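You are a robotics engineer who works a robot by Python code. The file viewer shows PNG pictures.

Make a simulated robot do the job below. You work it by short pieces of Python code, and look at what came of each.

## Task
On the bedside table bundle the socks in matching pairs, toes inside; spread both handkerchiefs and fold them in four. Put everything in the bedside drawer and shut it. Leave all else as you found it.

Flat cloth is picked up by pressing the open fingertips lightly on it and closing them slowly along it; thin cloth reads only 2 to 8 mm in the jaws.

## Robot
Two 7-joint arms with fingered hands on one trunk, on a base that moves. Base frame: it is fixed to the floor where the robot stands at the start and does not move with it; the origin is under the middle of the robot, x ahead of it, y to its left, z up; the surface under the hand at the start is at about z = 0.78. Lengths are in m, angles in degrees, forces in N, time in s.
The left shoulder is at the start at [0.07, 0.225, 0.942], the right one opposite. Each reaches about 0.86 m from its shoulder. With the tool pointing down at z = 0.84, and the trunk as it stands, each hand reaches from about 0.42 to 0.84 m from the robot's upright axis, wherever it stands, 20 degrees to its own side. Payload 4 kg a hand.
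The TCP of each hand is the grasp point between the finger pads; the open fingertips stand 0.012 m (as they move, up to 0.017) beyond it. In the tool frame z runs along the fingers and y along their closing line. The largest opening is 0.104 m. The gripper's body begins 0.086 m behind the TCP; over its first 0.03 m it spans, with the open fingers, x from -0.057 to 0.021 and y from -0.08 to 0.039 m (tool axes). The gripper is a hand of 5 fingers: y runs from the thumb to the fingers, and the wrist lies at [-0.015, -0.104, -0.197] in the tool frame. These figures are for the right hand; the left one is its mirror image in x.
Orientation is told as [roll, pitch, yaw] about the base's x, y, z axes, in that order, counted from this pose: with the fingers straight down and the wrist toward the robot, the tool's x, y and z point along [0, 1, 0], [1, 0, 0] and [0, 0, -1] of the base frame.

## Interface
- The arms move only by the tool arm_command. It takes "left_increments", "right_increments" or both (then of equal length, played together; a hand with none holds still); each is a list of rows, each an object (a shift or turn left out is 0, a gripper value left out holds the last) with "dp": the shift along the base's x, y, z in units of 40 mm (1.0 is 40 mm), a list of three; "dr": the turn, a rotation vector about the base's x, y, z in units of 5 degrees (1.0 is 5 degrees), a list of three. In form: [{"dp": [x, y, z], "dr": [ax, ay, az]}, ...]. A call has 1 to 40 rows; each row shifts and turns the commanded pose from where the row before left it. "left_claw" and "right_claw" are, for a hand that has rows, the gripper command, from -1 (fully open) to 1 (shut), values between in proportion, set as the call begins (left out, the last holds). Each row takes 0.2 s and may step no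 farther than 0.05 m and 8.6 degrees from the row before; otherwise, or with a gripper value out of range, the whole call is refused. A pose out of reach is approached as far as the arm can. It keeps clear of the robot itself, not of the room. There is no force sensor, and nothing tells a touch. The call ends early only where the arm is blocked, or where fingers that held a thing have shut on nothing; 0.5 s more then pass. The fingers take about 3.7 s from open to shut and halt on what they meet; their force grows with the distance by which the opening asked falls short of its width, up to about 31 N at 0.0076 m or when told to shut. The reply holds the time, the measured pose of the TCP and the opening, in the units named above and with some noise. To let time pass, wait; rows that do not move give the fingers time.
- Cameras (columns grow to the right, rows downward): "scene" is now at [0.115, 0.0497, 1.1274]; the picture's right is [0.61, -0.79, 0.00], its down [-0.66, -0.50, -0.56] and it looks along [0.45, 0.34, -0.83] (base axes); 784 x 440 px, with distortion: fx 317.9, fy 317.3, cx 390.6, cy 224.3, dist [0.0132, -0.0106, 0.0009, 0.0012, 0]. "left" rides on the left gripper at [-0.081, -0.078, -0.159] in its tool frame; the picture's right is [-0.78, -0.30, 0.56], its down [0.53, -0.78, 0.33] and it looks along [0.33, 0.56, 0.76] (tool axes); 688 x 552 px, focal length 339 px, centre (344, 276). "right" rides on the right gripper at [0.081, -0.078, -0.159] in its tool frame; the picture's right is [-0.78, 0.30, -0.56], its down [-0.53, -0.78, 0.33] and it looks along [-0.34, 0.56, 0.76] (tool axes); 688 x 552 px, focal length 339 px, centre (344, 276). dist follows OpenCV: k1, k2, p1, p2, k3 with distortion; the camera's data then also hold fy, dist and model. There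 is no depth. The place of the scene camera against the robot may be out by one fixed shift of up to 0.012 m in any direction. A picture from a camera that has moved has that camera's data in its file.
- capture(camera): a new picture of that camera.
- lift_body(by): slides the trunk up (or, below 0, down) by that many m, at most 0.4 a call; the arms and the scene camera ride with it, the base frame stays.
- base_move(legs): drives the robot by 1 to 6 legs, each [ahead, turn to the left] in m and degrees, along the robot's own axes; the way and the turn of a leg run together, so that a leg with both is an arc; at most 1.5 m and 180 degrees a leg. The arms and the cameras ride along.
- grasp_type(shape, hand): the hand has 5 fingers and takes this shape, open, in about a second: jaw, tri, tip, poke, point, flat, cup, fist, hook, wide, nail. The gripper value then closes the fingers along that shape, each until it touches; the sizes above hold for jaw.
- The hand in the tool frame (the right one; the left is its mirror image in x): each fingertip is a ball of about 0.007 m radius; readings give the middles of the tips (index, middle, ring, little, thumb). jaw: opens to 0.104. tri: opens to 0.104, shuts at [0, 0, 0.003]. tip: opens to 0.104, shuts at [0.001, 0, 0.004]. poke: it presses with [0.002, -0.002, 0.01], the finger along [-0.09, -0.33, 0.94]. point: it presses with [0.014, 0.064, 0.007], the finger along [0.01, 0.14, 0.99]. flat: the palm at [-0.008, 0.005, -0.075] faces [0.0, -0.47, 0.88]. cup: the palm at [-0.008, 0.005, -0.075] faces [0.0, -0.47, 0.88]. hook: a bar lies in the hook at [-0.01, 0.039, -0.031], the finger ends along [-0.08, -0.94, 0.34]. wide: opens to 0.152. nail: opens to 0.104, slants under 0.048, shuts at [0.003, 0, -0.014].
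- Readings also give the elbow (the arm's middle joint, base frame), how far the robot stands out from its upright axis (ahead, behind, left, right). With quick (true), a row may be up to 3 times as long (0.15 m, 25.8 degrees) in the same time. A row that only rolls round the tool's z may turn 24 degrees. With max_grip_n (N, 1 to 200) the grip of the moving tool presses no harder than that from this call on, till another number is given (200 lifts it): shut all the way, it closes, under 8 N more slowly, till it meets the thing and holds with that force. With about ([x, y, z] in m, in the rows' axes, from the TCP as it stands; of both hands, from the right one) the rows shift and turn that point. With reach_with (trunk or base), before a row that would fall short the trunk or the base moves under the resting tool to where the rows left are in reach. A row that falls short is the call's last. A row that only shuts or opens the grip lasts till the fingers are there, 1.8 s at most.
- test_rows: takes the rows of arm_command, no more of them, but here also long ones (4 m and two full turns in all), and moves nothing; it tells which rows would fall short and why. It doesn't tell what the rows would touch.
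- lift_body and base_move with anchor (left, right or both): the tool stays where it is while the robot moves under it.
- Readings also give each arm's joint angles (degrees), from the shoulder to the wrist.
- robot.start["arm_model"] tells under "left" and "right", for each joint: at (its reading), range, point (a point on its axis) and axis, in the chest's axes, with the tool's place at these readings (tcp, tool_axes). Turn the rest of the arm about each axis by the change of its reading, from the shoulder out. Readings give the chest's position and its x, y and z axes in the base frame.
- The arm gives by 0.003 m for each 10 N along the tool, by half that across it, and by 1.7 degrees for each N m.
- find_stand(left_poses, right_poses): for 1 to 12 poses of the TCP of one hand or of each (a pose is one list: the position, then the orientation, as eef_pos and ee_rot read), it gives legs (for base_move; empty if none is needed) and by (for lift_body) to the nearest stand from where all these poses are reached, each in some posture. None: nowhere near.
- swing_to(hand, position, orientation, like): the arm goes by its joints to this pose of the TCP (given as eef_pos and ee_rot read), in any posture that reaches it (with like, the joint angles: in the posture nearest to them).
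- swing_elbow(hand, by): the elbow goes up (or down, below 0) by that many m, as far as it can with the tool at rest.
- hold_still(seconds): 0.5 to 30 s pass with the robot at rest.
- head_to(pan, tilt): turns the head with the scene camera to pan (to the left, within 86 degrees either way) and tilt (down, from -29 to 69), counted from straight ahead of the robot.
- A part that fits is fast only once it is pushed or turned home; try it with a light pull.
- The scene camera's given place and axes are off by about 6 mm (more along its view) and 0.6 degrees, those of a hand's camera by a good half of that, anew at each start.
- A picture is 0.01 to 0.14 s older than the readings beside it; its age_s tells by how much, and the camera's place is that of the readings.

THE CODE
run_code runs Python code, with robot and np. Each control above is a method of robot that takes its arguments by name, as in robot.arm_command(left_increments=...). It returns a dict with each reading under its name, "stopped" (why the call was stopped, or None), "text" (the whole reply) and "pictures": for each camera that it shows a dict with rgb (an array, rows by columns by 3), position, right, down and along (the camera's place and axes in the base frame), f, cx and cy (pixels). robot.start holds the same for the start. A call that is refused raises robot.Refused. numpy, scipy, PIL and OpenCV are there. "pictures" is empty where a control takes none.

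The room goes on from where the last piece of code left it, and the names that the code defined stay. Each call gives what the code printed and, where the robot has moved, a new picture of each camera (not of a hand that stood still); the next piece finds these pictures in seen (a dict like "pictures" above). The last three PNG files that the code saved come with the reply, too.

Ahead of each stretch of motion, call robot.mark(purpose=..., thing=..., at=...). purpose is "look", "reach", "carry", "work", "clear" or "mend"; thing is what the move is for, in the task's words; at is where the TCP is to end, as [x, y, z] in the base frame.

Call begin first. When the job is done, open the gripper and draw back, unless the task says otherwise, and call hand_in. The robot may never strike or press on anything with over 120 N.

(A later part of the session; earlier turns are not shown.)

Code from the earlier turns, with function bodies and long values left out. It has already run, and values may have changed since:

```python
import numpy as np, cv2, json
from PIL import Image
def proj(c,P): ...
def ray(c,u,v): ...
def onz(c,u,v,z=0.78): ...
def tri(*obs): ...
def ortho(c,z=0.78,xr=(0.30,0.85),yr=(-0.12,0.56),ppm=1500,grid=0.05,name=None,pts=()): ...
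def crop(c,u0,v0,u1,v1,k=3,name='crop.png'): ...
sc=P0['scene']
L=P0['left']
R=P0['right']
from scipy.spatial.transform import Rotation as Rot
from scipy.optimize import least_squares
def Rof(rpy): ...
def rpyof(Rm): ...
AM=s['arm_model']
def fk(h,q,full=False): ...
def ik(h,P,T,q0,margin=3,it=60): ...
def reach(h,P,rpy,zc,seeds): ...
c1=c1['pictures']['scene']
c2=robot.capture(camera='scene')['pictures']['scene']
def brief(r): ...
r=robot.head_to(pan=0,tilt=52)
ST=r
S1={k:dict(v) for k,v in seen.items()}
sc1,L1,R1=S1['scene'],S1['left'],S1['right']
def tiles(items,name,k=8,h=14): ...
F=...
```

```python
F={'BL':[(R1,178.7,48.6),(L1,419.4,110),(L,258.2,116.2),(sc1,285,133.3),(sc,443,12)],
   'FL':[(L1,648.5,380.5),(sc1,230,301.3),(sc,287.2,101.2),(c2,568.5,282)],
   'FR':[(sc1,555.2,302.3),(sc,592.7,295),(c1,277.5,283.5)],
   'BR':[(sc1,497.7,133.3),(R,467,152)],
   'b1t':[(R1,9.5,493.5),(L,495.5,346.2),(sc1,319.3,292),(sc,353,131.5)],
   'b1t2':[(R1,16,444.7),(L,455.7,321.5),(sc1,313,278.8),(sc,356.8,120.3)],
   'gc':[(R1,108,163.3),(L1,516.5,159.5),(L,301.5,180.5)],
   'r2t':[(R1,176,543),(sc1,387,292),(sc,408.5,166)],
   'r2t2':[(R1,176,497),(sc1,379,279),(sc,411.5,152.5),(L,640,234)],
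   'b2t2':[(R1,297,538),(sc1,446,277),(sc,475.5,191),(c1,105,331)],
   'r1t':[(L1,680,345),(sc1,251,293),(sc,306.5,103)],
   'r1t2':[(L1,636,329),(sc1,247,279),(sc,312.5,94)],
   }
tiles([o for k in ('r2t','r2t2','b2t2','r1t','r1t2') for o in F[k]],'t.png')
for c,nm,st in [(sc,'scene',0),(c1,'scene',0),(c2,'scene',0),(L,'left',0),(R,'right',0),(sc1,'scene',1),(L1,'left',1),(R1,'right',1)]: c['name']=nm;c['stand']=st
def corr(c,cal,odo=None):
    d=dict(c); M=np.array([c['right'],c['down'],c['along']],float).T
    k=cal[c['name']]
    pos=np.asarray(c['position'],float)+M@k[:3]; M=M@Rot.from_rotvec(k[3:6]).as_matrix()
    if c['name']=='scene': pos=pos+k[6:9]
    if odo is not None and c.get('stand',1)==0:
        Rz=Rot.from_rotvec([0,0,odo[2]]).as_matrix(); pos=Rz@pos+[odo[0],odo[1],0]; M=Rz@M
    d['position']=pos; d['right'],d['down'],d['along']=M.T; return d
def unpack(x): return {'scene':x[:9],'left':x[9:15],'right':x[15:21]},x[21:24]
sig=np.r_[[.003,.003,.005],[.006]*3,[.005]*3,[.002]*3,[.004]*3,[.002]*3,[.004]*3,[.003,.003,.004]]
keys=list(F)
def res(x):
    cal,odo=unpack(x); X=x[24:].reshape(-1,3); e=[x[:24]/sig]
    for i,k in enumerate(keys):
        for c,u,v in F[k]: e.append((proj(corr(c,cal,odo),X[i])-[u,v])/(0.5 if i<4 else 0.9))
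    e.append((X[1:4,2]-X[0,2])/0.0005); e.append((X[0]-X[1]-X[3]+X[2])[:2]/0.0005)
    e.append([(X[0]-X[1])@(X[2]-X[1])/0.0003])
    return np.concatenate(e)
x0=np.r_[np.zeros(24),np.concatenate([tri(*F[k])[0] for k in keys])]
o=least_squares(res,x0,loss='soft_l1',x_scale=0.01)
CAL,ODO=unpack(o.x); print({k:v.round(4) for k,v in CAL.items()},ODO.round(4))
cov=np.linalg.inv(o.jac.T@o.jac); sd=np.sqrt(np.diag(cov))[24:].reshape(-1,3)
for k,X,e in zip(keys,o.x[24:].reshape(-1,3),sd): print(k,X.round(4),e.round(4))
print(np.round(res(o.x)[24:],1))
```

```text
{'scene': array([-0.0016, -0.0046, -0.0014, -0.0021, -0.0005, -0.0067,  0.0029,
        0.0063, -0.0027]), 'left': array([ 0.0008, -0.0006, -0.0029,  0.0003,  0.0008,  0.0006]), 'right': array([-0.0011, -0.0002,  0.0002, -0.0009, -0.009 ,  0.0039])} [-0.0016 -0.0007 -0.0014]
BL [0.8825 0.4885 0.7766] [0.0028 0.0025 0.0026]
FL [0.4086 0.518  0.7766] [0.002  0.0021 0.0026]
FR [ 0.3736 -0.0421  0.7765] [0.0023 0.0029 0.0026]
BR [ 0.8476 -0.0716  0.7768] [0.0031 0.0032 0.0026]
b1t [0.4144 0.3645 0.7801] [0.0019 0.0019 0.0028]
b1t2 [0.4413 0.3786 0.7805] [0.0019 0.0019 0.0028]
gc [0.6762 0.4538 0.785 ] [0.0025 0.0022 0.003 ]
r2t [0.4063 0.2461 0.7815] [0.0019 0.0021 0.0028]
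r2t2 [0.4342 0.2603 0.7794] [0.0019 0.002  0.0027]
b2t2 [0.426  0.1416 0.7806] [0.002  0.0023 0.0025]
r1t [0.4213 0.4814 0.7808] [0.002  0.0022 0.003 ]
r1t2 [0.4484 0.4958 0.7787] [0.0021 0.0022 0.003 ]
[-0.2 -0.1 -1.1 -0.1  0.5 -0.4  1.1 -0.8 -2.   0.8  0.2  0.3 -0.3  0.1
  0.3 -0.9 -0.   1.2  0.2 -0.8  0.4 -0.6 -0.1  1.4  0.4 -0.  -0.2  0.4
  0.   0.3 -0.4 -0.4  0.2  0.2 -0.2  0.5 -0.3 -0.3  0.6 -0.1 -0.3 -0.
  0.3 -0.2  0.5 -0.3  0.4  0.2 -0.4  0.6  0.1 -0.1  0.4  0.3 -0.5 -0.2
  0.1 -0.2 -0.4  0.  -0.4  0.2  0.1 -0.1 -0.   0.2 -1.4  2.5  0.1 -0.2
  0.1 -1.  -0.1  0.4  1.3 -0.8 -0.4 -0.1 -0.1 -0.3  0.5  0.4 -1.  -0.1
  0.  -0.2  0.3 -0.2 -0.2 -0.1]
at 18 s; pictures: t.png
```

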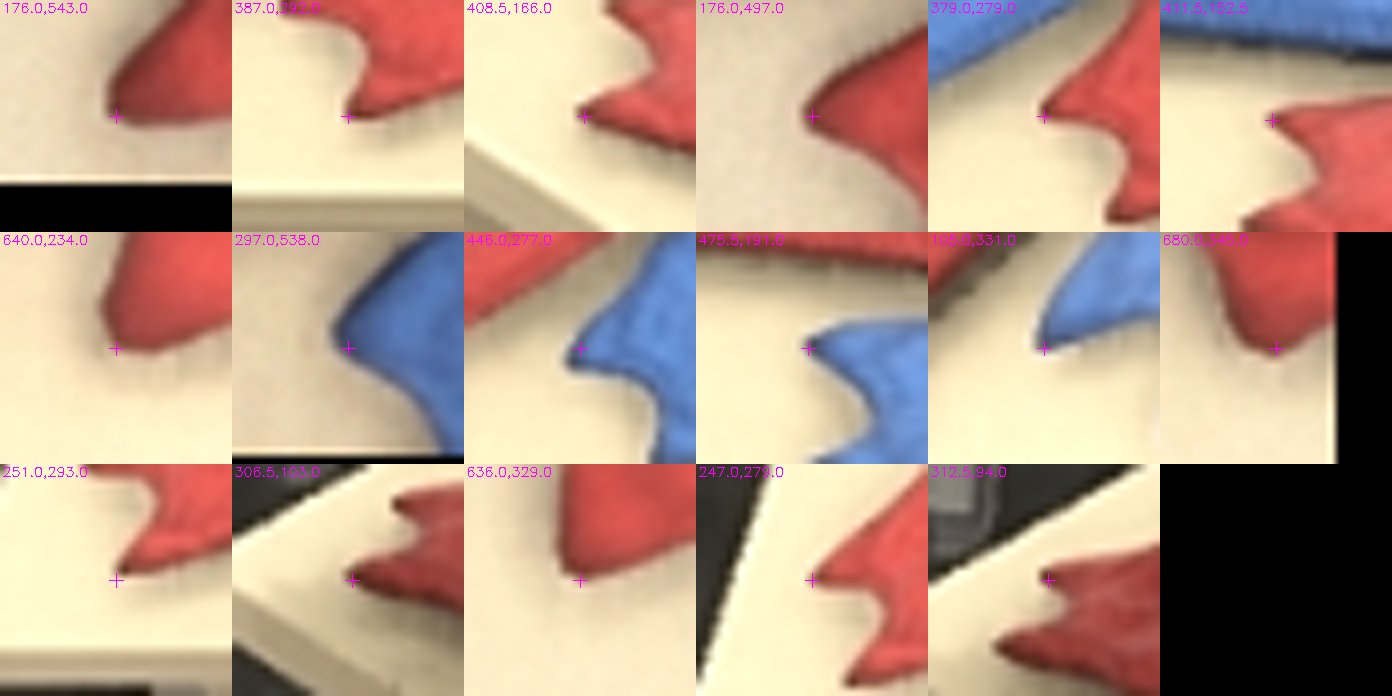

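```python
TH=np.radians(-3.57); TO=np.array([0.3911,0.238,0.]); RT=Rot.from_rotvec([0,0,TH]).as_matrix(); ZT=0.7775
def B(p): return TO+RT@np.asarray(p,float)      # table -> base
def Tt(p): return RT.T@(np.asarray(p,float)-TO) # base -> table
def tcam(c,name=None):
    c=dict(c)
    if name: c['name']=name
    d=corr(c,CAL,ODO); d['position']=Tt(d['position'])
    for k in ('right','down','along'): d[k]=RT.T@d[k]
    return d
def snap(*names):
    out=[tcam(robot.capture(camera=n)['pictures'][n],n) for n in names]
    return out if len(out)>1 else out[0]
def top(c,name,z=ZT+0.005,xr=(-0.03,0.50),yr=(-0.31,0.31),ppm=1700,**k): return ortho(c,z=z,xr=xr,yr=yr,ppm=ppm,name=name,**k)
top(tcam(sc1),'a.png',z=ZT+0.004); top(tcam(R1),'b.png',z=ZT+0.004); top(tcam(L1),'c.png',z=ZT+0.004);
```

```text
at 18 s; pictures: a.png, b.png, c.png
```

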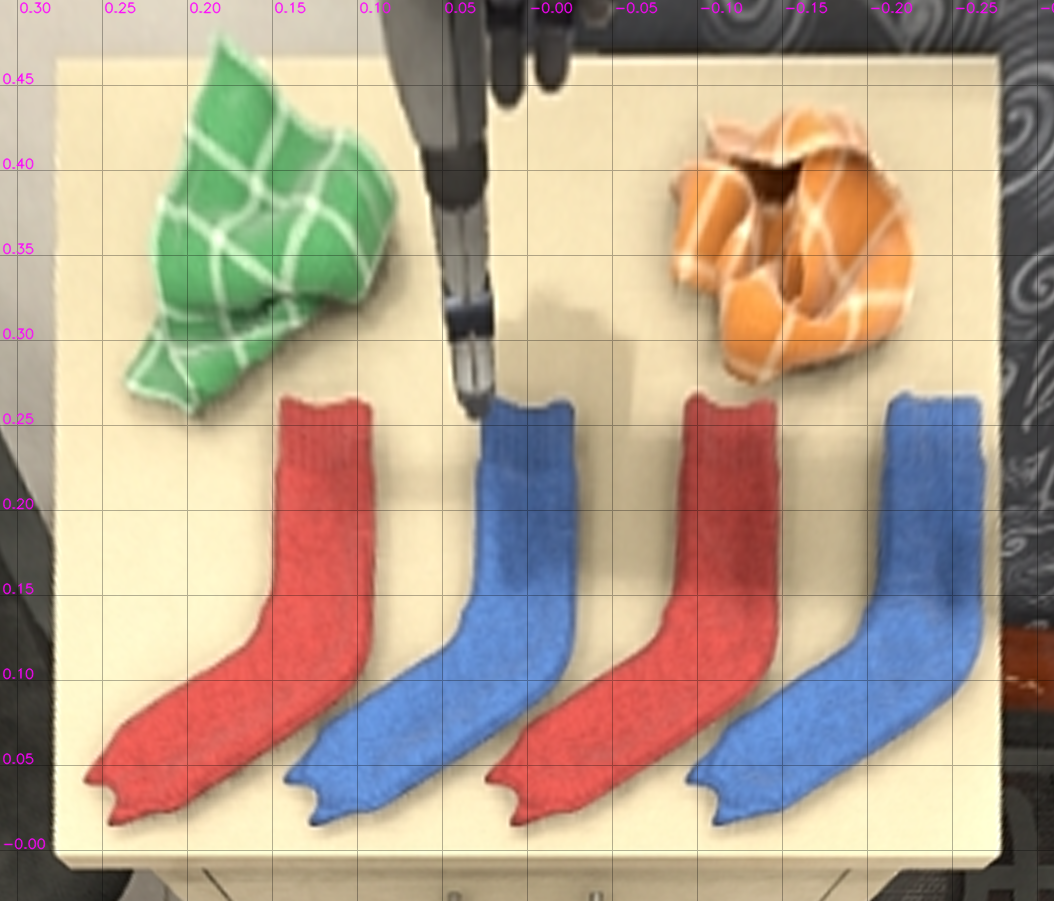

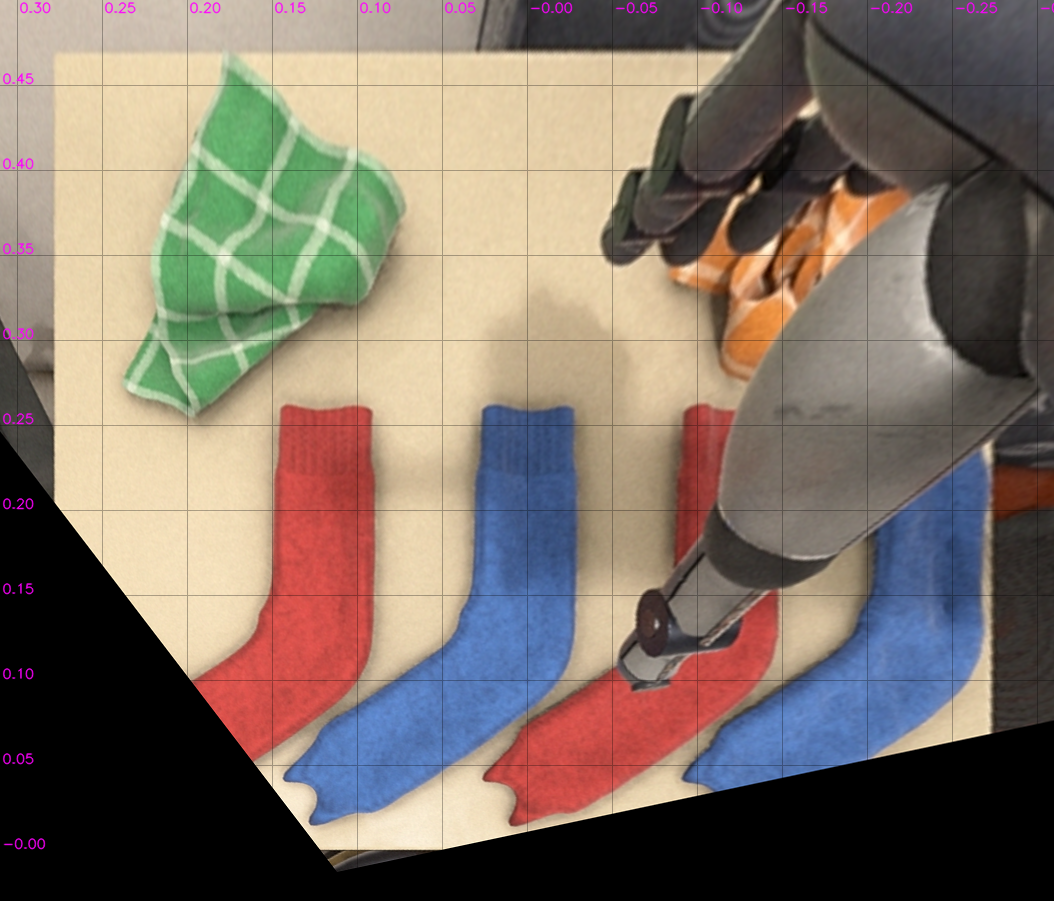

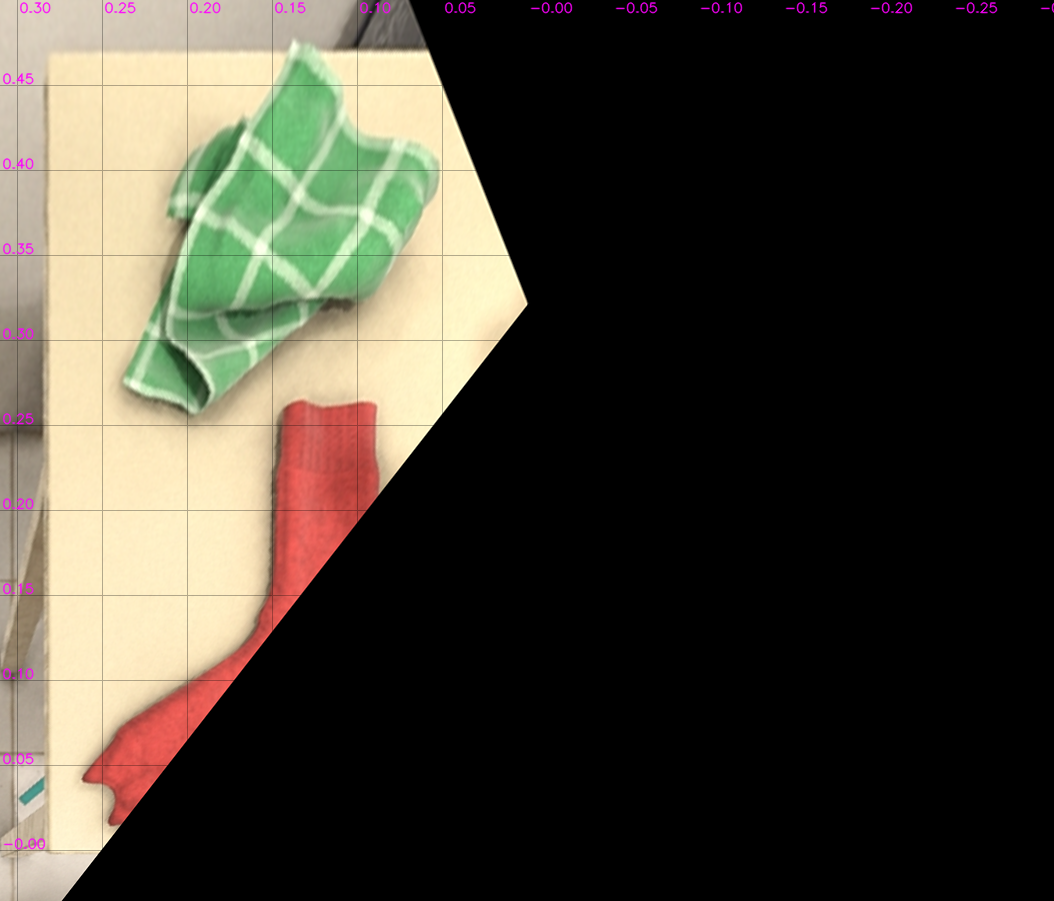

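```python
from scipy.interpolate import PchipInterpolator
from scipy.spatial.transform import Slerp
def pose(h,r=None):
    r=r or ST
    return Tt(r[h+'_eef_pos']), RT.T@Rof(r[h+'_ee_rot'])
def toR(o):
    if np.ndim(o)==0: return Rof([0,0,o])
    o=np.asarray(o,float)
    return o if o.shape==(3,3) else Rof(o)
def chestM(r=None):
    r=r or ST; return np.array(r['chest position']),np.array(r['chest axes']).T
def postures(h,p,o,n=40,seed=0):
    cp,cM=chestM(); P=cM.T@(B(p)-cp); T=cM.T@RT@toR(o)
    rg=np.array(AM[h]['range']); rs=np.random.RandomState(seed); out=[]
    for i in range(n):
        q0=np.array([rs.uniform(0,100),rs.uniform(10,100),rs.uniform(-90,50),90,rs.uniform(-30,110),-80,rs.uniform(0,150)])
        q,ok=ik(h,P,T,q0,margin=0)
        if ok and q[5]<0:
            el=Tt(cp+cM@fk(h,q,True)[2][3]); out.append((float(np.min(np.minimum(q-rg[:,0],rg[:,1]-q))),q.round(0),el.round(2)))
    out.sort(key=lambda t:t[2][2]); return out
for p in ([0.215,0.119,0.90],[0.215,0.119,0.79],[0.215,-0.118,0.80]):
    print(p)
    for t in postures('right',p,90)[::5]: print('  ',t)
for p in ([0.05,0.219,0.79],[0.05,-0.017,0.79],[0.05,-0.135,0.79]):
    print('L',p)
    for t in postures('left',p,34)[::5]: print('  ',t)
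```

```text
[0.215, 0.119, 0.9]
   (5.3935237671076806, array([ 62., -18., -20.,  55.,  43., -96., -51.]), array([-0.02, -0.12,  0.97]))
   (15.21333214299297, array([ 68.,  -8., -42.,  55.,  66., -86., -44.]), array([ 0.  , -0.17,  0.99]))
   (17.151629551690014, array([ 70.,  -6., -48.,  55.,  71., -83., -43.]), array([ 0.01, -0.18,  1.  ]))
   (19.678776486906678, array([ 73.,  -3., -55.,  55.,  79., -79., -42.]), array([ 0.01, -0.19,  1.02]))
   (20.96800102969127, array([ 75.,  -2., -60.,  55.,  84., -77., -41.]), array([ 0.02, -0.2 ,  1.03]))
   (22.077851120645313, array([ 78.,  -1., -65.,  55.,  89., -74., -41.]), array([ 0.02, -0.21,  1.04]))
[0.215, 0.119, 0.79]
   (9.7740134820942, array([ 55., -13., -31.,  49.,  49., -83., -56.]), array([-0.03, -0.14,  0.93]))
   (13.279291751547222, array([ 58., -10., -40.,  50.,  58., -79., -53.]), array([-0.02, -0.16,  0.94]))
   (17.43268064281774, array([ 62.,  -6., -53.,  49.,  71., -73., -51.]), array([-0.01, -0.18,  0.96]))
   (18.195303477021838, array([ 63.,  -5., -56.,  49.,  74., -72., -50.]), array([-0.01, -0.19,  0.97]))
   (20.124725036879077, array([ 67.,  -3., -64.,  49.,  82., -68., -49.]), array([ 0.  , -0.19,  0.98]))
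   (21.64713464123122, array([ 71.,  -1., -73.,  49.,  91., -63., -49.]), array([ 0.01, -0.2 ,  1.  ]))
[0.215, -0.118, 0.8]
   (11.115395132393388, array([  46.,    7.,  -12.,   71.,   53., -104.,  -68.]), array([-0.06, -0.27,  0.89]))
   (20.349483838441415, array([ 49.,  17., -28.,  71.,  68., -95., -62.]), array([-0.05, -0.31,  0.91]))
   (28.37627971116889, array([ 54.,  23., -41.,  71.,  79., -87., -60.]), array([-0.05, -0.35,  0.93]))
   (33.64480054642743, array([ 58.,  27., -50.,  71.,  86., -81., -59.]), array([-0.04, -0.36,  0.95]))
   (36.80018153186744, array([ 61.,  28., -56.,  71.,  91., -78., -59.]), array([-0.04, -0.37,  0.96]))
   (46.75076186623221, array([ 70.,  32., -75.,  71., 105., -68., -61.]), array([-0.03, -0.39,  1.01]))
L [0.05, 0.219, 0.79]
   (5.153372168019686, array([   4.,    5.,  -13.,  134.,  -23., -110.,   36.]), array([-0.26,  0.25,  0.77]))
   (0.48099249199570693, array([   9.,   20.,  -22.,  134.,  -10., -115.,   53.]), array([-0.23,  0.33,  0.8 ]))
   (0.18242446791929012, array([  22.,   39.,  -40.,  134.,    9., -115.,   79.]), array([-0.19,  0.42,  0.86]))
   (1.2994615125052746, array([  27.,   43.,  -46.,  134.,   13., -114.,   85.]), array([-0.17,  0.44,  0.88]))
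   (2.275762606660109, array([  31.,   45.,  -50.,  134.,   16., -113.,   89.]), array([-0.17,  0.45,  0.9 ]))
   (4.716078537252187, array([  39.,   49.,  -60.,  134.,   22., -110.,   97.]), array([-0.15,  0.46,  0.93]))
   (6.754909553530979, array([  46.,   51.,  -68.,  134.,   25., -108.,  101.]), array([-0.14,  0.47,  0.95]))
   (9.63642712582336, array([  56.,   53.,  -78.,  134.,   29., -105.,  107.]), array([-0.12,  0.47,  0.98]))
L [0.05, -0.017, 0.79]
   (1.8252779909168915, array([   9.,  -21.,  -41.,  110.,  -50., -111.,   51.]), array([-0.24,  0.09,  0.8 ]))
   (2.2335634751673865, array([  10.,  -20.,  -42.,  110.,  -48., -113.,   53.]), array([-0.23,  0.1 ,  0.8 ]))
   (0.59725651588289, array([  74.,    7.,  -97.,  110.,   46., -114.,  133.]), array([0.01, 0.24, 1.01]))
   (2.3690852483632483, array([  76.,    7.,  -99.,  110.,   48., -113.,  135.]), array([0.02, 0.24, 1.02]))
   (2.546945690733992, array([  77.,    7.,  -99.,  110.,   49., -112.,  135.]), array([0.02, 0.24, 1.02]))
   (3.3506873242072572, array([  77.,    7., -100.,  110.,   50., -112.,  136.]), array([0.02, 0.24, 1.03]))
   (3.7925989334580095, array([  78.,    6., -100.,  110.,   50., -111.,  137.]), array([0.02, 0.24, 1.03]))
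   (6.453045250388172, array([  81.,    6., -103.,  110.,   53., -109.,  139.]), array([0.02, 0.23, 1.05]))
L [0.05, -0.135, 0.79]
   (0.5197248645461059, array([  71.,  -13.,  -94.,   87.,   44., -114.,  129.]), array([-0.  ,  0.13,  1.  ]))
   (2.7286771188407215, array([  74.,  -13.,  -97.,   87.,   48., -112.,  132.]), array([0.  , 0.13, 1.01]))
   (4.040790593300187, array([  76.,  -14.,  -98.,   87.,   50., -111.,  133.]), array([0.  , 0.12, 1.02]))
   (5.329915992151371, array([  78.,  -14., -100.,   87.,   52., -110.,  134.]), array([0.  , 0.12, 1.03]))
   (6.367474956418292, array([  79.,  -14., -101.,   87.,   54., -109.,  135.]), array([0.01, 0.12, 1.04]))
   (7.617953593192258, array([  85.,  -15., -106.,   87.,   61., -103.,  138.]), array([0.01, 0.11, 1.07]))
at 18 s; pictures: none, as the robot has not moved
```

```python
CMD={h:pose(h) for h in ('left','right')}
def claw(w): return float(np.clip(1-2*w/0.104,-1,1))
def show(r=None,tips=False):
    r=r or ST
    print(f"t={r['clock']} stopped={r['stopped']} chest z={r['chest position'][2]}")
    for h in ('left','right'):
        p,M=pose(h,r); e=p-CMD[h][0]; a=np.degrees(Rot.from_matrix(M@CMD[h][1].T).magnitude())
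        print(f" {h}: p={p.round(4).tolist()} rpy={rpyof(M).round(1).tolist()} err_mm={(e*1000).round(1).tolist()} {a:.1f}deg w={r[h+'_width']} q={np.round(r[h+'_joint angles']).astype(int).tolist()} el={Tt(r[h+'_elbow']).round(2).tolist()}")
        if tips: print('    tips',r[h+'_fingertips'],'low z',(tipsT(h,r)[:,2]-0.007).round(4).tolist())
def tipsT(h,r=None):
    r=r or ST; p,M=pose(h,r); return p+np.array(r[h+'_fingertips'])@M.T
def plan(left=None,right=None,n=None,v=0.14,w=26,lin=False):
    W={h:x for h,x in (('left',left),('right',right)) if x is not None}
    K={}
    for h,x in W.items():
        P=[CMD[h][0]];Ms=[CMD[h][1]]
        for p,o in x:
            P.append(P[-1] if p is None else np.asarray(p,float)); Ms.append(Ms[-1] if o is None else toR(o))
        K[h]=(np.array(P),Ms)
    m=len(next(iter(W.values())))
    if n is None:
        n=[max(2,int(np.ceil(max(max(np.linalg.norm(P[i+1]-P[i])/(v*0.2),np.degrees(Rot.from_matrix(Ms[i+1]@Ms[i].T).magnitude())/(w*0.2)) for P,Ms in K.values())))) for i in range(m)]
    if np.ndim(n)==0: n=[n]*m
    t=np.r_[0,np.cumsum(n)]; tt=np.arange(t[-1]+1); out={}
    from scipy.interpolate import CubicHermiteSpline
    def itp(Y):
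        if lin: return np.stack([np.interp(tt,t,Y[:,i]) for i in range(Y.shape[1])],1)
        d=PchipInterpolator(t,Y).derivative()(t); d[0]*=0.3; d[-1]*=0.0
        return CubicHermiteSpline(t,Y,d)(tt)
    for h,(P,Ms) in K.items():
        rv=np.array([Rot.from_matrix(M@Ms[0].T).as_rotvec() for M in Ms])
        out[h]=(itp(P),[Rot.from_rotvec(x).as_matrix()@Ms[0] for x in itp(rv)])
    return out
def rows_of(P,Ms):
    return [{'dp':(RT@(P[i+1]-P[i])/0.04).tolist(),'dr':(np.degrees(RT@Rot.from_matrix(Ms[i+1]@Ms[i].T).as_rotvec())/5).tolist()} for i in range(len(P)-1)]
def test(**k):
    pl=plan(**k); r=robot.test_rows(**{h+'_increments':rows_of(*x) for h,x in pl.items()}); print('TEST',len(next(iter(pl.values()))[0])-1,'rows:',r['text']); return r
def go(lw=None,rw=None,grip=None,quiet=False,tips=False,extra={},**k):
    global ST
    pl=plan(**k); a={h+'_increments':rows_of(*x) for h,x in pl.items()}
    if lw is not None: a['left_claw']=claw(lw)
    if rw is not None: a['right_claw']=claw(rw)
    if grip: a['max_grip_n']=grip
    r=robot.arm_command(**a,**extra); ST=r
    for h,(P,Ms) in pl.items(): CMD[h]=(P[-1],Ms[-1])
    if not quiet or r['stopped']: show(r,tips)
    if r['stopped']: print(r['text']); raise RuntimeError('stopped: '+str(r['stopped']))
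    return r
def sync(*hs):
    for h in hs or ('left','right'): CMD[h]=pose(h)
def mark(purpose,thing,p): robot.mark(purpose=purpose,thing=thing,at=B(p).round(3).tolist())
show()
Lw=[([0.06,0.26,0.89],-45),([0.054,0.202,0.825],-56.6)]; Rw=[([0.20,0.10,0.89],0),([0.216,0.124,0.825],0)]
t=test(left=Lw,right=Rw)
t=test(left=Lw+[([0.054,0.202,0.79],None),([0.067,0.182,0.89],None),([0.067,-0.054,0.89],None),([0.067,-0.054,0.80],None)],right=Rw+[([0.216,0.124,0.79],0),([0.192,0.124,0.89],0),([0.192,-0.112,0.89],0),([0.192,-0.112,0.80],0)],v=0.2,w=35)
print(t.keys())
```

```text
t=18.2 stopped=None chest z=1.1015
 left: p=[0.0663, 0.4223, 1.021] rpy=[-0.1, 0.0, -0.3] err_mm=[0.0, 0.0, 0.0] 0.0deg w=0.1036 q=[4, 80, 26, 119, 80, -88, 24] el=[-0.28, 0.55, 1.06]
 right: p=[0.1477, 0.022, 0.9694] rpy=[0.0, 0.0, -0.3] err_mm=[0.0, 0.0, 0.0] 0.0deg w=0.1036 q=[92, 16, -81, 104, -123, 96, -96] el=[0.02, -0.3, 1.12]
TEST 13 rows: every row is in reach
left fingertips at the last pose, as now bent (base frame): [[0.481, 0.382, 0.822], [0.497, 0.39, 0.821], [0.512, 0.398, 0.825], [0.523, 0.408, 0.844], [0.428, 0.487, 0.823]]
right fingertips at the last pose, as now bent (base frame): [[0.673, 0.35, 0.822], [0.673, 0.333, 0.821], [0.671, 0.316, 0.825], [0.669, 0.301, 0.844], [0.555, 0.351, 0.823]]
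TEST 24 rows: every row is in reach
left fingertips at the last pose, as now bent (base frame): [[0.479, 0.126, 0.797], [0.494, 0.134, 0.796], [0.509, 0.141, 0.8], [0.521, 0.151, 0.819], [0.426, 0.231, 0.798]]
right fingertips at the last pose, as now bent (base frame): [[0.634, 0.116, 0.797], [0.634, 0.099, 0.796], [0.633, 0.082, 0.8], [0.63, 0.068, 0.819], [0.517, 0.118, 0.798]]
dict_keys(['stopped', 'text', 'every row is in reach', 'left fingertips at the last pose, as now bent (base frame)', 'right fingertips at the last pose, as now bent (base frame)', 'pictures'])
at 18 s; pictures: scene
```

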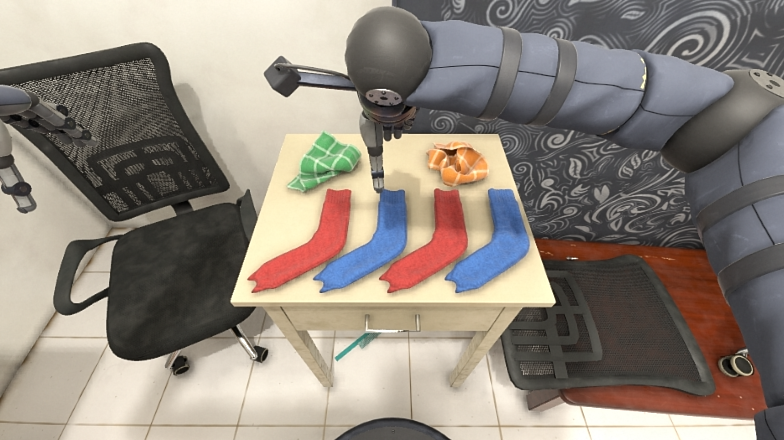

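```python
mark('reach','left red sock',[0.216,0.124,0.79])
go(left=Lw,right=Rw,lw=0.05,rw=0.05,tips=True)
```

```text
t=21.2 stopped=None chest z=1.1016
 left: p=[0.0545, 0.2018, 0.8251] rpy=[-0.0, -0.1, -56.8] err_mm=[0.5, -0.2, 0.1] 0.3deg w=0.0497 q=[22, 58, -26, 125, 73, -70, -12] el=[-0.21, 0.5, 0.94]
    tips [[-0.0061, 0.0319, 0.0044], [0.0113, 0.0324, 0.0043], [0.0269, 0.0329, -0.0004], [0.0422, 0.0338, -0.0119], [0.0001, -0.0327, 0.0028]] low z [0.8138, 0.8139, 0.8186, 0.8301, 0.8152]
 right: p=[0.2159, 0.1237, 0.8243] rpy=[-0.1, 0.1, 0.2] err_mm=[-0.1, -0.3, -0.7] 0.2deg w=0.0497 q=[81, -4, -93, 72, -134, 78, -98] el=[0.02, -0.19, 1.05]
    tips [[0.0057, 0.0317, 0.0043], [-0.0114, 0.0327, 0.0043], [-0.0271, 0.0331, -0.0005], [-0.0418, 0.0343, -0.0126], [0.0003, -0.0329, 0.0021]] low z [0.8129, 0.813, 0.8178, 0.8299, 0.8153]
at 21 s; pictures: scene, right, left
```

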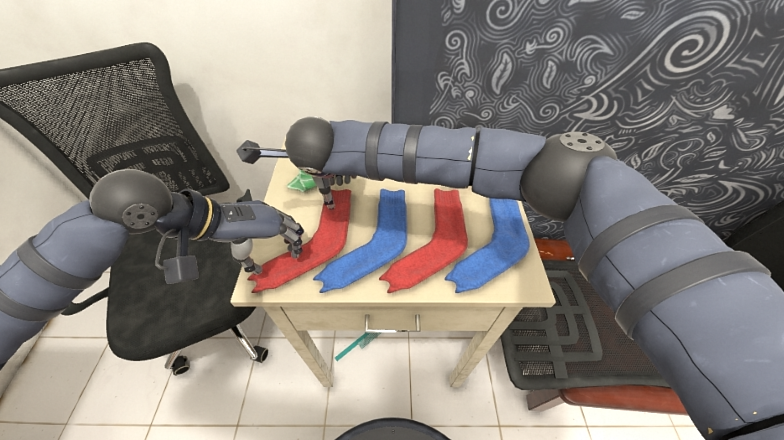

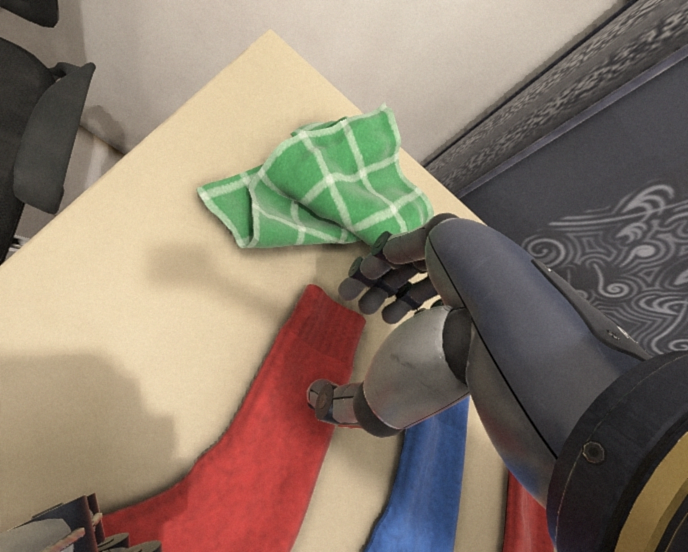

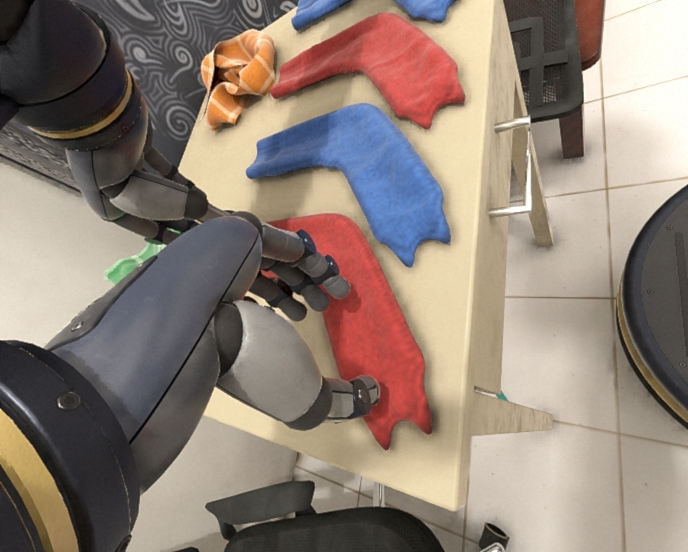

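```python
S2={k:tcam(v,k) for k,v in seen.items()}
print('handle',tri((S2['left'],527,209),(tcam(sc1),366,330)),tri((S2['left'],529,121),(tcam(sc1),419.5,330.5)))
print('BL',onz(S2['right'],271,29,ZT),'FL',onz(S2['left'],459,510,ZT))
print('toe',tri((S2['left'],410,267),(tcam(R1),16,444.7)),tri((S2['left'],449,243),(tcam(R1),9.5,493.5)))
go(left=[([0.054,0.202,0.7935],None)],right=[([0.216,0.124,0.7935],None)],n=5,tips=True)
```

```text
handle (array([-0.01612945,  0.05061867,  0.68078095]), [0.0001, 0.0001]) (array([-0.0146647 , -0.05342223,  0.67384761]), [0.0002, 0.0002])
BL [0.47378874 0.27892382 0.7775    ] FL [-0.00239266  0.2775986   0.7775    ]
toe (array([0.041173  , 0.14276059, 0.78201554]), [0.0004, 0.0004]) (array([0.01530033, 0.12718571, 0.78240322]), [0.0007, 0.0007])
t=22.7 stopped=None chest z=1.1009
 left: p=[0.0541, 0.2015, 0.794] rpy=[-0.0, -0.2, -56.8] err_mm=[0.1, -0.5, 0.5] 0.3deg w=0.0497 q=[19, 57, -27, 124, 70, -67, -14] el=[-0.22, 0.5, 0.93]
    tips [[-0.0061, 0.0319, 0.0044], [0.0113, 0.0324, 0.0043], [0.0269, 0.0329, -0.0004], [0.0422, 0.0338, -0.0119], [0.0001, -0.0327, 0.0028]] low z [0.7827, 0.7828, 0.7875, 0.799, 0.7841]
 right: p=[0.2161, 0.1246, 0.7943] rpy=[-0.1, 0.0, 0.2] err_mm=[0.1, 0.6, 0.8] 0.2deg w=0.0497 q=[78, -5, -94, 70, -137, 76, -98] el=[0.02, -0.18, 1.03]
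    tips [[0.0057, 0.0317, 0.0043], [-0.0114, 0.0327, 0.0043], [-0.0271, 0.0331, -0.0005], [-0.0418, 0.0343, -0.0126], [0.0003, -0.0329, 0.0021]] low z [0.783, 0.783, 0.7878, 0.8, 0.7852]
at 23 s; pictures: scene, right, left
```

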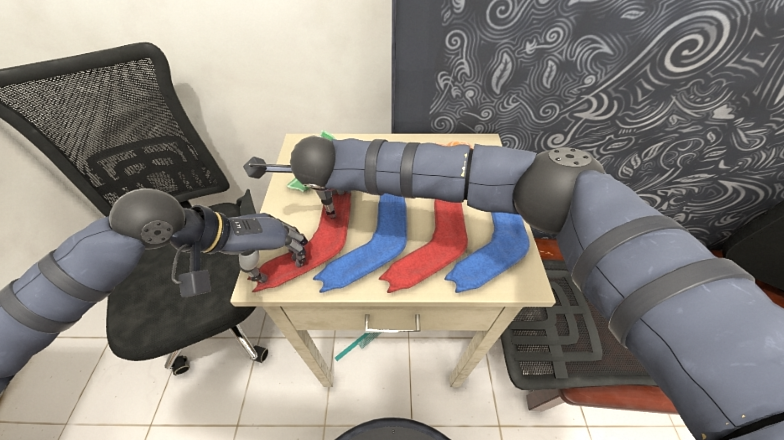

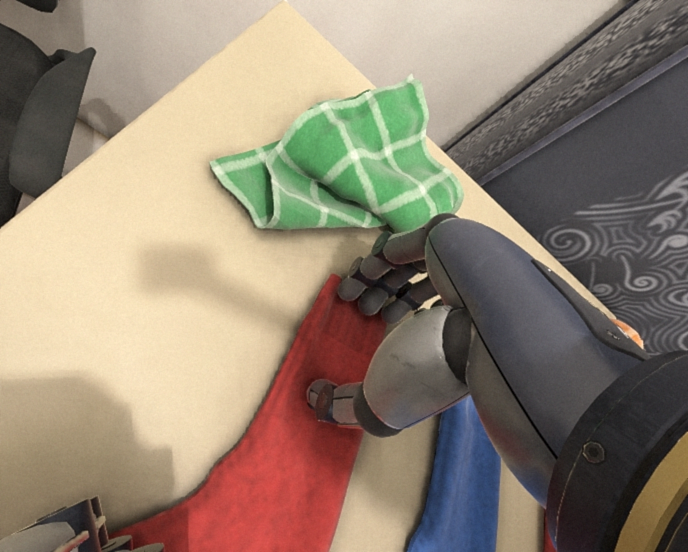

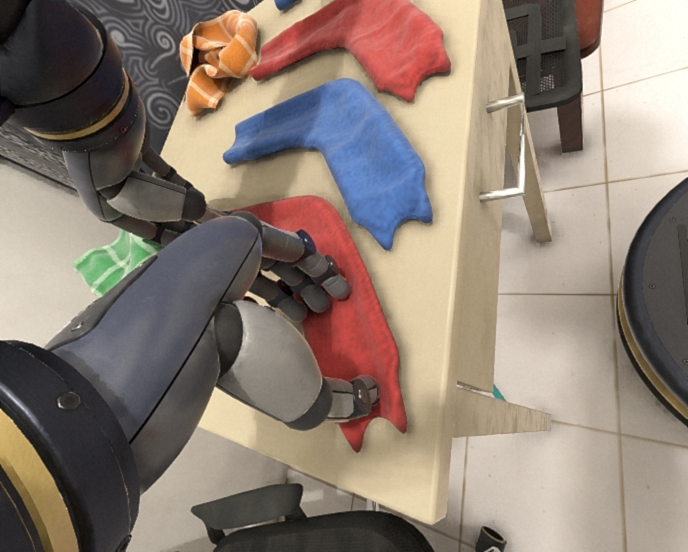

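```python
S3={k:tcam(v,k) for k,v in seen.items()}
go(left=[([0.054,0.202,0.7905],None)],right=[([0.216,0.124,0.7905],None)],n=2,tips=True)
```

```text
t=23.3 stopped=None chest z=1.101
 left: p=[0.0541, 0.2016, 0.7932] rpy=[0.2, -0.3, -56.8] err_mm=[0.1, -0.4, 2.7] 0.4deg w=0.0497 q=[19, 57, -27, 123, 70, -66, -14] el=[-0.22, 0.5, 0.93]
    tips [[-0.0061, 0.0319, 0.0044], [0.0113, 0.0324, 0.0043], [0.0269, 0.0329, -0.0004], [0.0422, 0.0338, -0.0119], [0.0001, -0.0327, 0.0028]] low z [0.7819, 0.7821, 0.7869, 0.7984, 0.7832]
 right: p=[0.2159, 0.1245, 0.7939] rpy=[0.0, -0.1, 0.2] err_mm=[-0.1, 0.5, 3.4] 0.2deg w=0.05 q=[78, -5, -94, 70, -137, 75, -98] el=[0.02, -0.18, 1.03]
    tips [[0.0057, 0.0317, 0.0043], [-0.0114, 0.0327, 0.0043], [-0.0271, 0.0331, -0.0005], [-0.0418, 0.0343, -0.0126], [0.0003, -0.0329, 0.0021]] low z [0.7827, 0.7827, 0.7875, 0.7996, 0.7847]
at 23 s; pictures: scene
```

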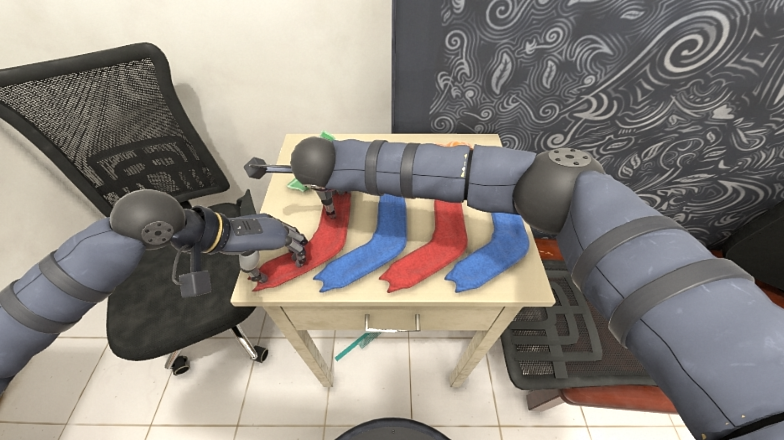

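```python
go(left=[([0.054+0.011,0.202-0.0167,0.7922],None),(None,None)],right=[([0.216-0.02,0.124,0.7925],None),(None,None)],n=[8,2],lin=True,lw=0,rw=0,grip=12,tips=True)
```

```text
t=26.1 stopped=None chest z=1.101
 left: p=[0.0649, 0.1839, 0.7947] rpy=[0.1, -0.3, -56.8] err_mm=[-0.1, -1.4, 2.5] 0.4deg w=0.0 q=[22, 53, -29, 122, 68, -69, -12] el=[-0.21, 0.48, 0.92]
    tips [[-0.0068, 0.005, 0.005], [0.0112, 0.0029, 0.0052], [0.0277, -0.0001, 0.001], [0.0425, 0.001, -0.0119], [-0.0001, -0.0109, 0.0045]] low z [0.7827, 0.7825, 0.7867, 0.7997, 0.7831]
 right: p=[0.1957, 0.124, 0.7945] rpy=[0.1, -0.2, 0.1] err_mm=[-0.3, 0.0, 2.0] 0.2deg w=0.0 q=[78, -3, -95, 75, -138, 78, -94] el=[0.02, -0.19, 1.03]
    tips [[0.0062, 0.0047, 0.0041], [-0.0115, 0.004, 0.0041], [-0.0279, -0.0013, -0.0002], [-0.0429, 0.0015, -0.0123], [-0.0005, -0.0096, 0.0046]] low z [0.7834, 0.7834, 0.7876, 0.7997, 0.7829]
at 26 s; pictures: scene, right, left
```

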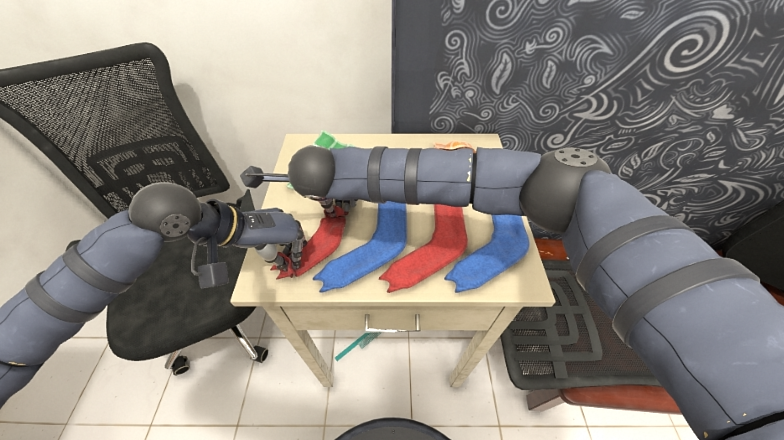

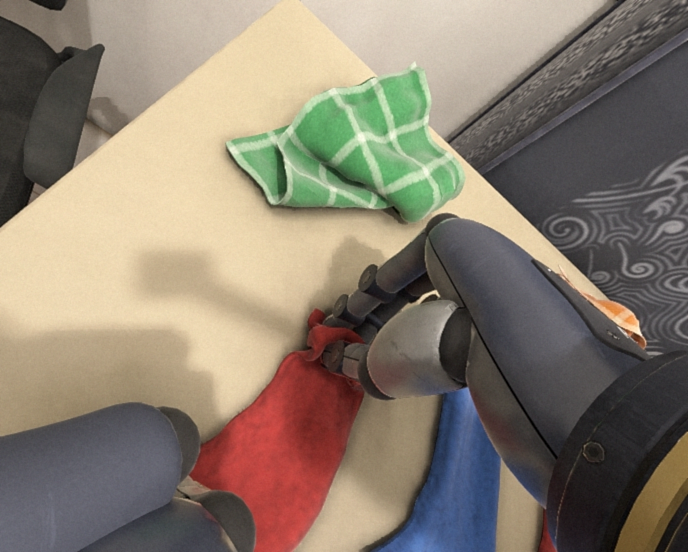

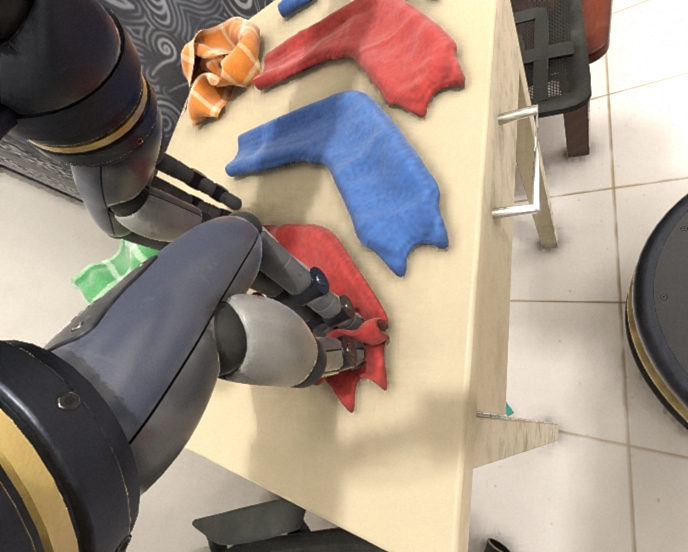

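```python
mark('carry','left red sock onto the other red sock',[0.196,-0.112,0.80])
go(left=[([0.065,0.180,0.84],None),([0.065,0.15,0.865],None)],right=[([0.196,0.119,0.84],None),([0.196,0.089,0.865],None)],n=[4,3],tips=True)
```

```text
t=28.0 stopped=None chest z=1.102
 left: p=[0.0652, 0.1492, 0.8654] rpy=[0.1, -0.1, -56.8] err_mm=[0.2, -0.8, 0.4] 0.3deg w=0.0 q=[35, 48, -31, 126, 69, -80, -2] el=[-0.16, 0.46, 0.93]
    tips [[-0.0044, 0.0053, 0.0048], [0.0107, 0.0049, 0.0046], [0.0277, -0.0001, 0.001], [0.0425, 0.001, -0.0119], [0.0008, -0.0089, 0.0051]] low z [0.8536, 0.8538, 0.8574, 0.8704, 0.8533]
 right: p=[0.1961, 0.0888, 0.8643] rpy=[0.1, -0.1, 0.1] err_mm=[0.1, -0.2, -0.7] 0.2deg w=0.0 q=[84, 4, -90, 85, -133, 84, -97] el=[0.02, -0.23, 1.07]
    tips [[0.008, 0.0053, 0.005], [-0.0111, 0.0026, 0.0047], [-0.0275, -0.0009, 0.0009], [-0.0429, 0.0015, -0.0123], [-0.0003, -0.0082, 0.0037]] low z [0.8523, 0.8526, 0.8564, 0.8695, 0.8536]
at 28 s; pictures: scene, right, left
```

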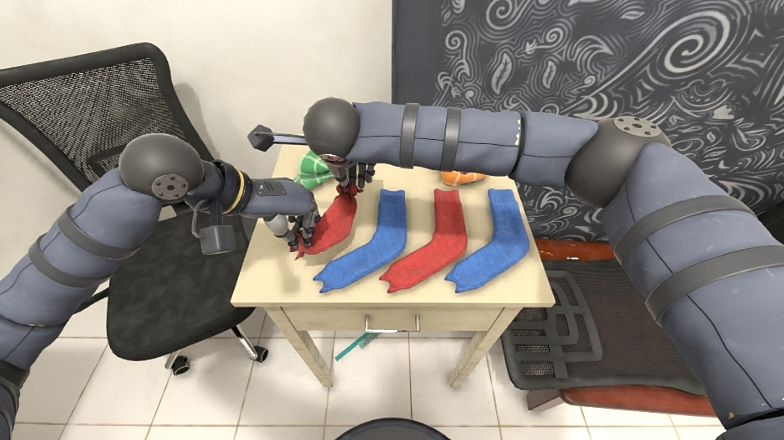

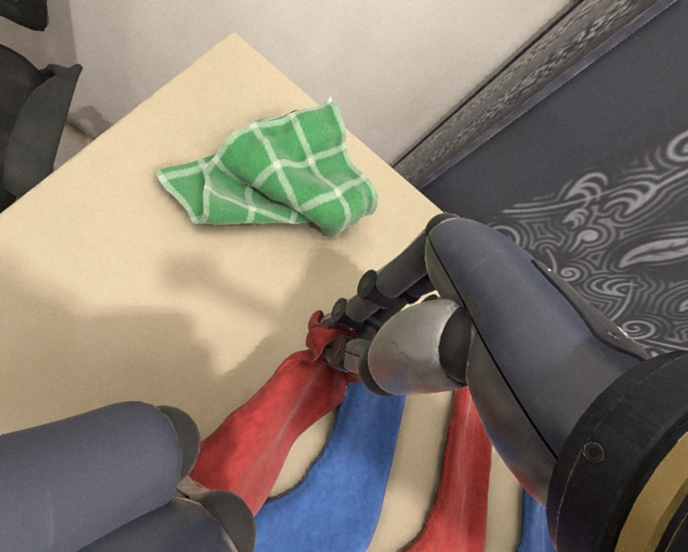

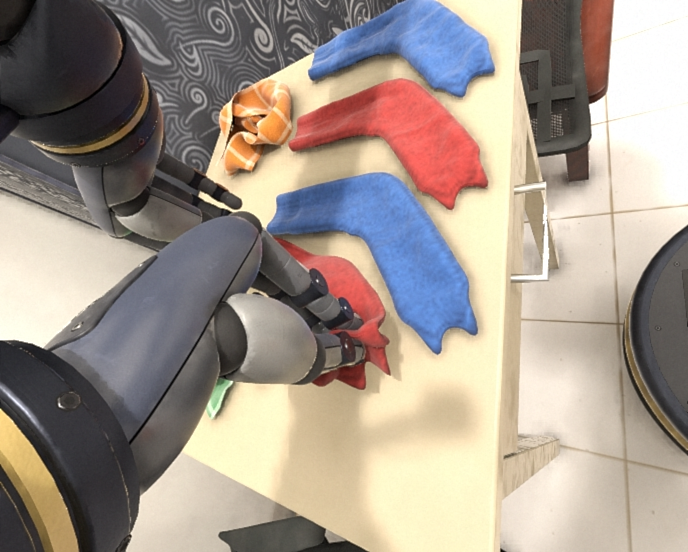

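```python
def S(): return {k:tcam(v,k) for k,v in seen.items()}
def zoom(c,u0,v0,u1,v1,k,name,pts=(),step=20):
    im=cv2.resize(np.ascontiguousarray(c['rgb'][v0:v1,u0:u1]),None,fx=k,fy=k,interpolation=cv2.INTER_CUBIC)
    for u in range((u0//step+1)*step,u1,step):
        x=int((u-u0+.5)*k);cv2.line(im,(x,0),(x,8),(255,0,255),1);cv2.putText(im,str(u),(x-12,20),0,0.4,(255,0,255),1)
    for v in range((v0//step+1)*step,v1,step):
        y=int((v-v0+.5)*k);cv2.line(im,(0,y),(8,y),(255,0,255),1);cv2.putText(im,str(v),(10,y+4),0,0.4,(255,0,255),1)
    for i,p in enumerate(pts):
        uv=proj(c,p)
        if np.all(np.isfinite(uv)):
            q=(int((uv[0]-u0+.5)*k),int((uv[1]-v0+.5)*k));cv2.drawMarker(im,q,(255,255,0),cv2.MARKER_CROSS,10,1);cv2.putText(im,str(i),(q[0]+4,q[1]-4),0,0.4,(255,255,0),1)
    if name: Image.fromarray(im).save(name)
    return im
C=S()
hp=np.array([0.10,0.067,0.854]); a=np.array([0.196,0.089,0.854]); b=np.array([0.065,0.15,0.854]); ax=(b-a)/np.linalg.norm(b-a)
pts=[a+Rot.from_rotvec(ax*np.radians(t)).apply(hp-a) for t in (0,-30,-60,-90,30,60,90)]
pts=[p for p in pts if p[2]<=0.8541]; print(np.round(pts,3))
zoom(C['scene'],270,160,420,300,6,'a.png',pts);zoom(C['right'],150,280,450,552,3,'b.png',pts);zoom(C['left'],230,180,480,420,3,'c.png',pts);
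```

```text
[[0.1   0.067 0.854]
 [0.103 0.074 0.824]
 [0.113 0.094 0.802]
 [0.126 0.122 0.794]]
at 28 s; pictures: a.png, b.png, c.png
```

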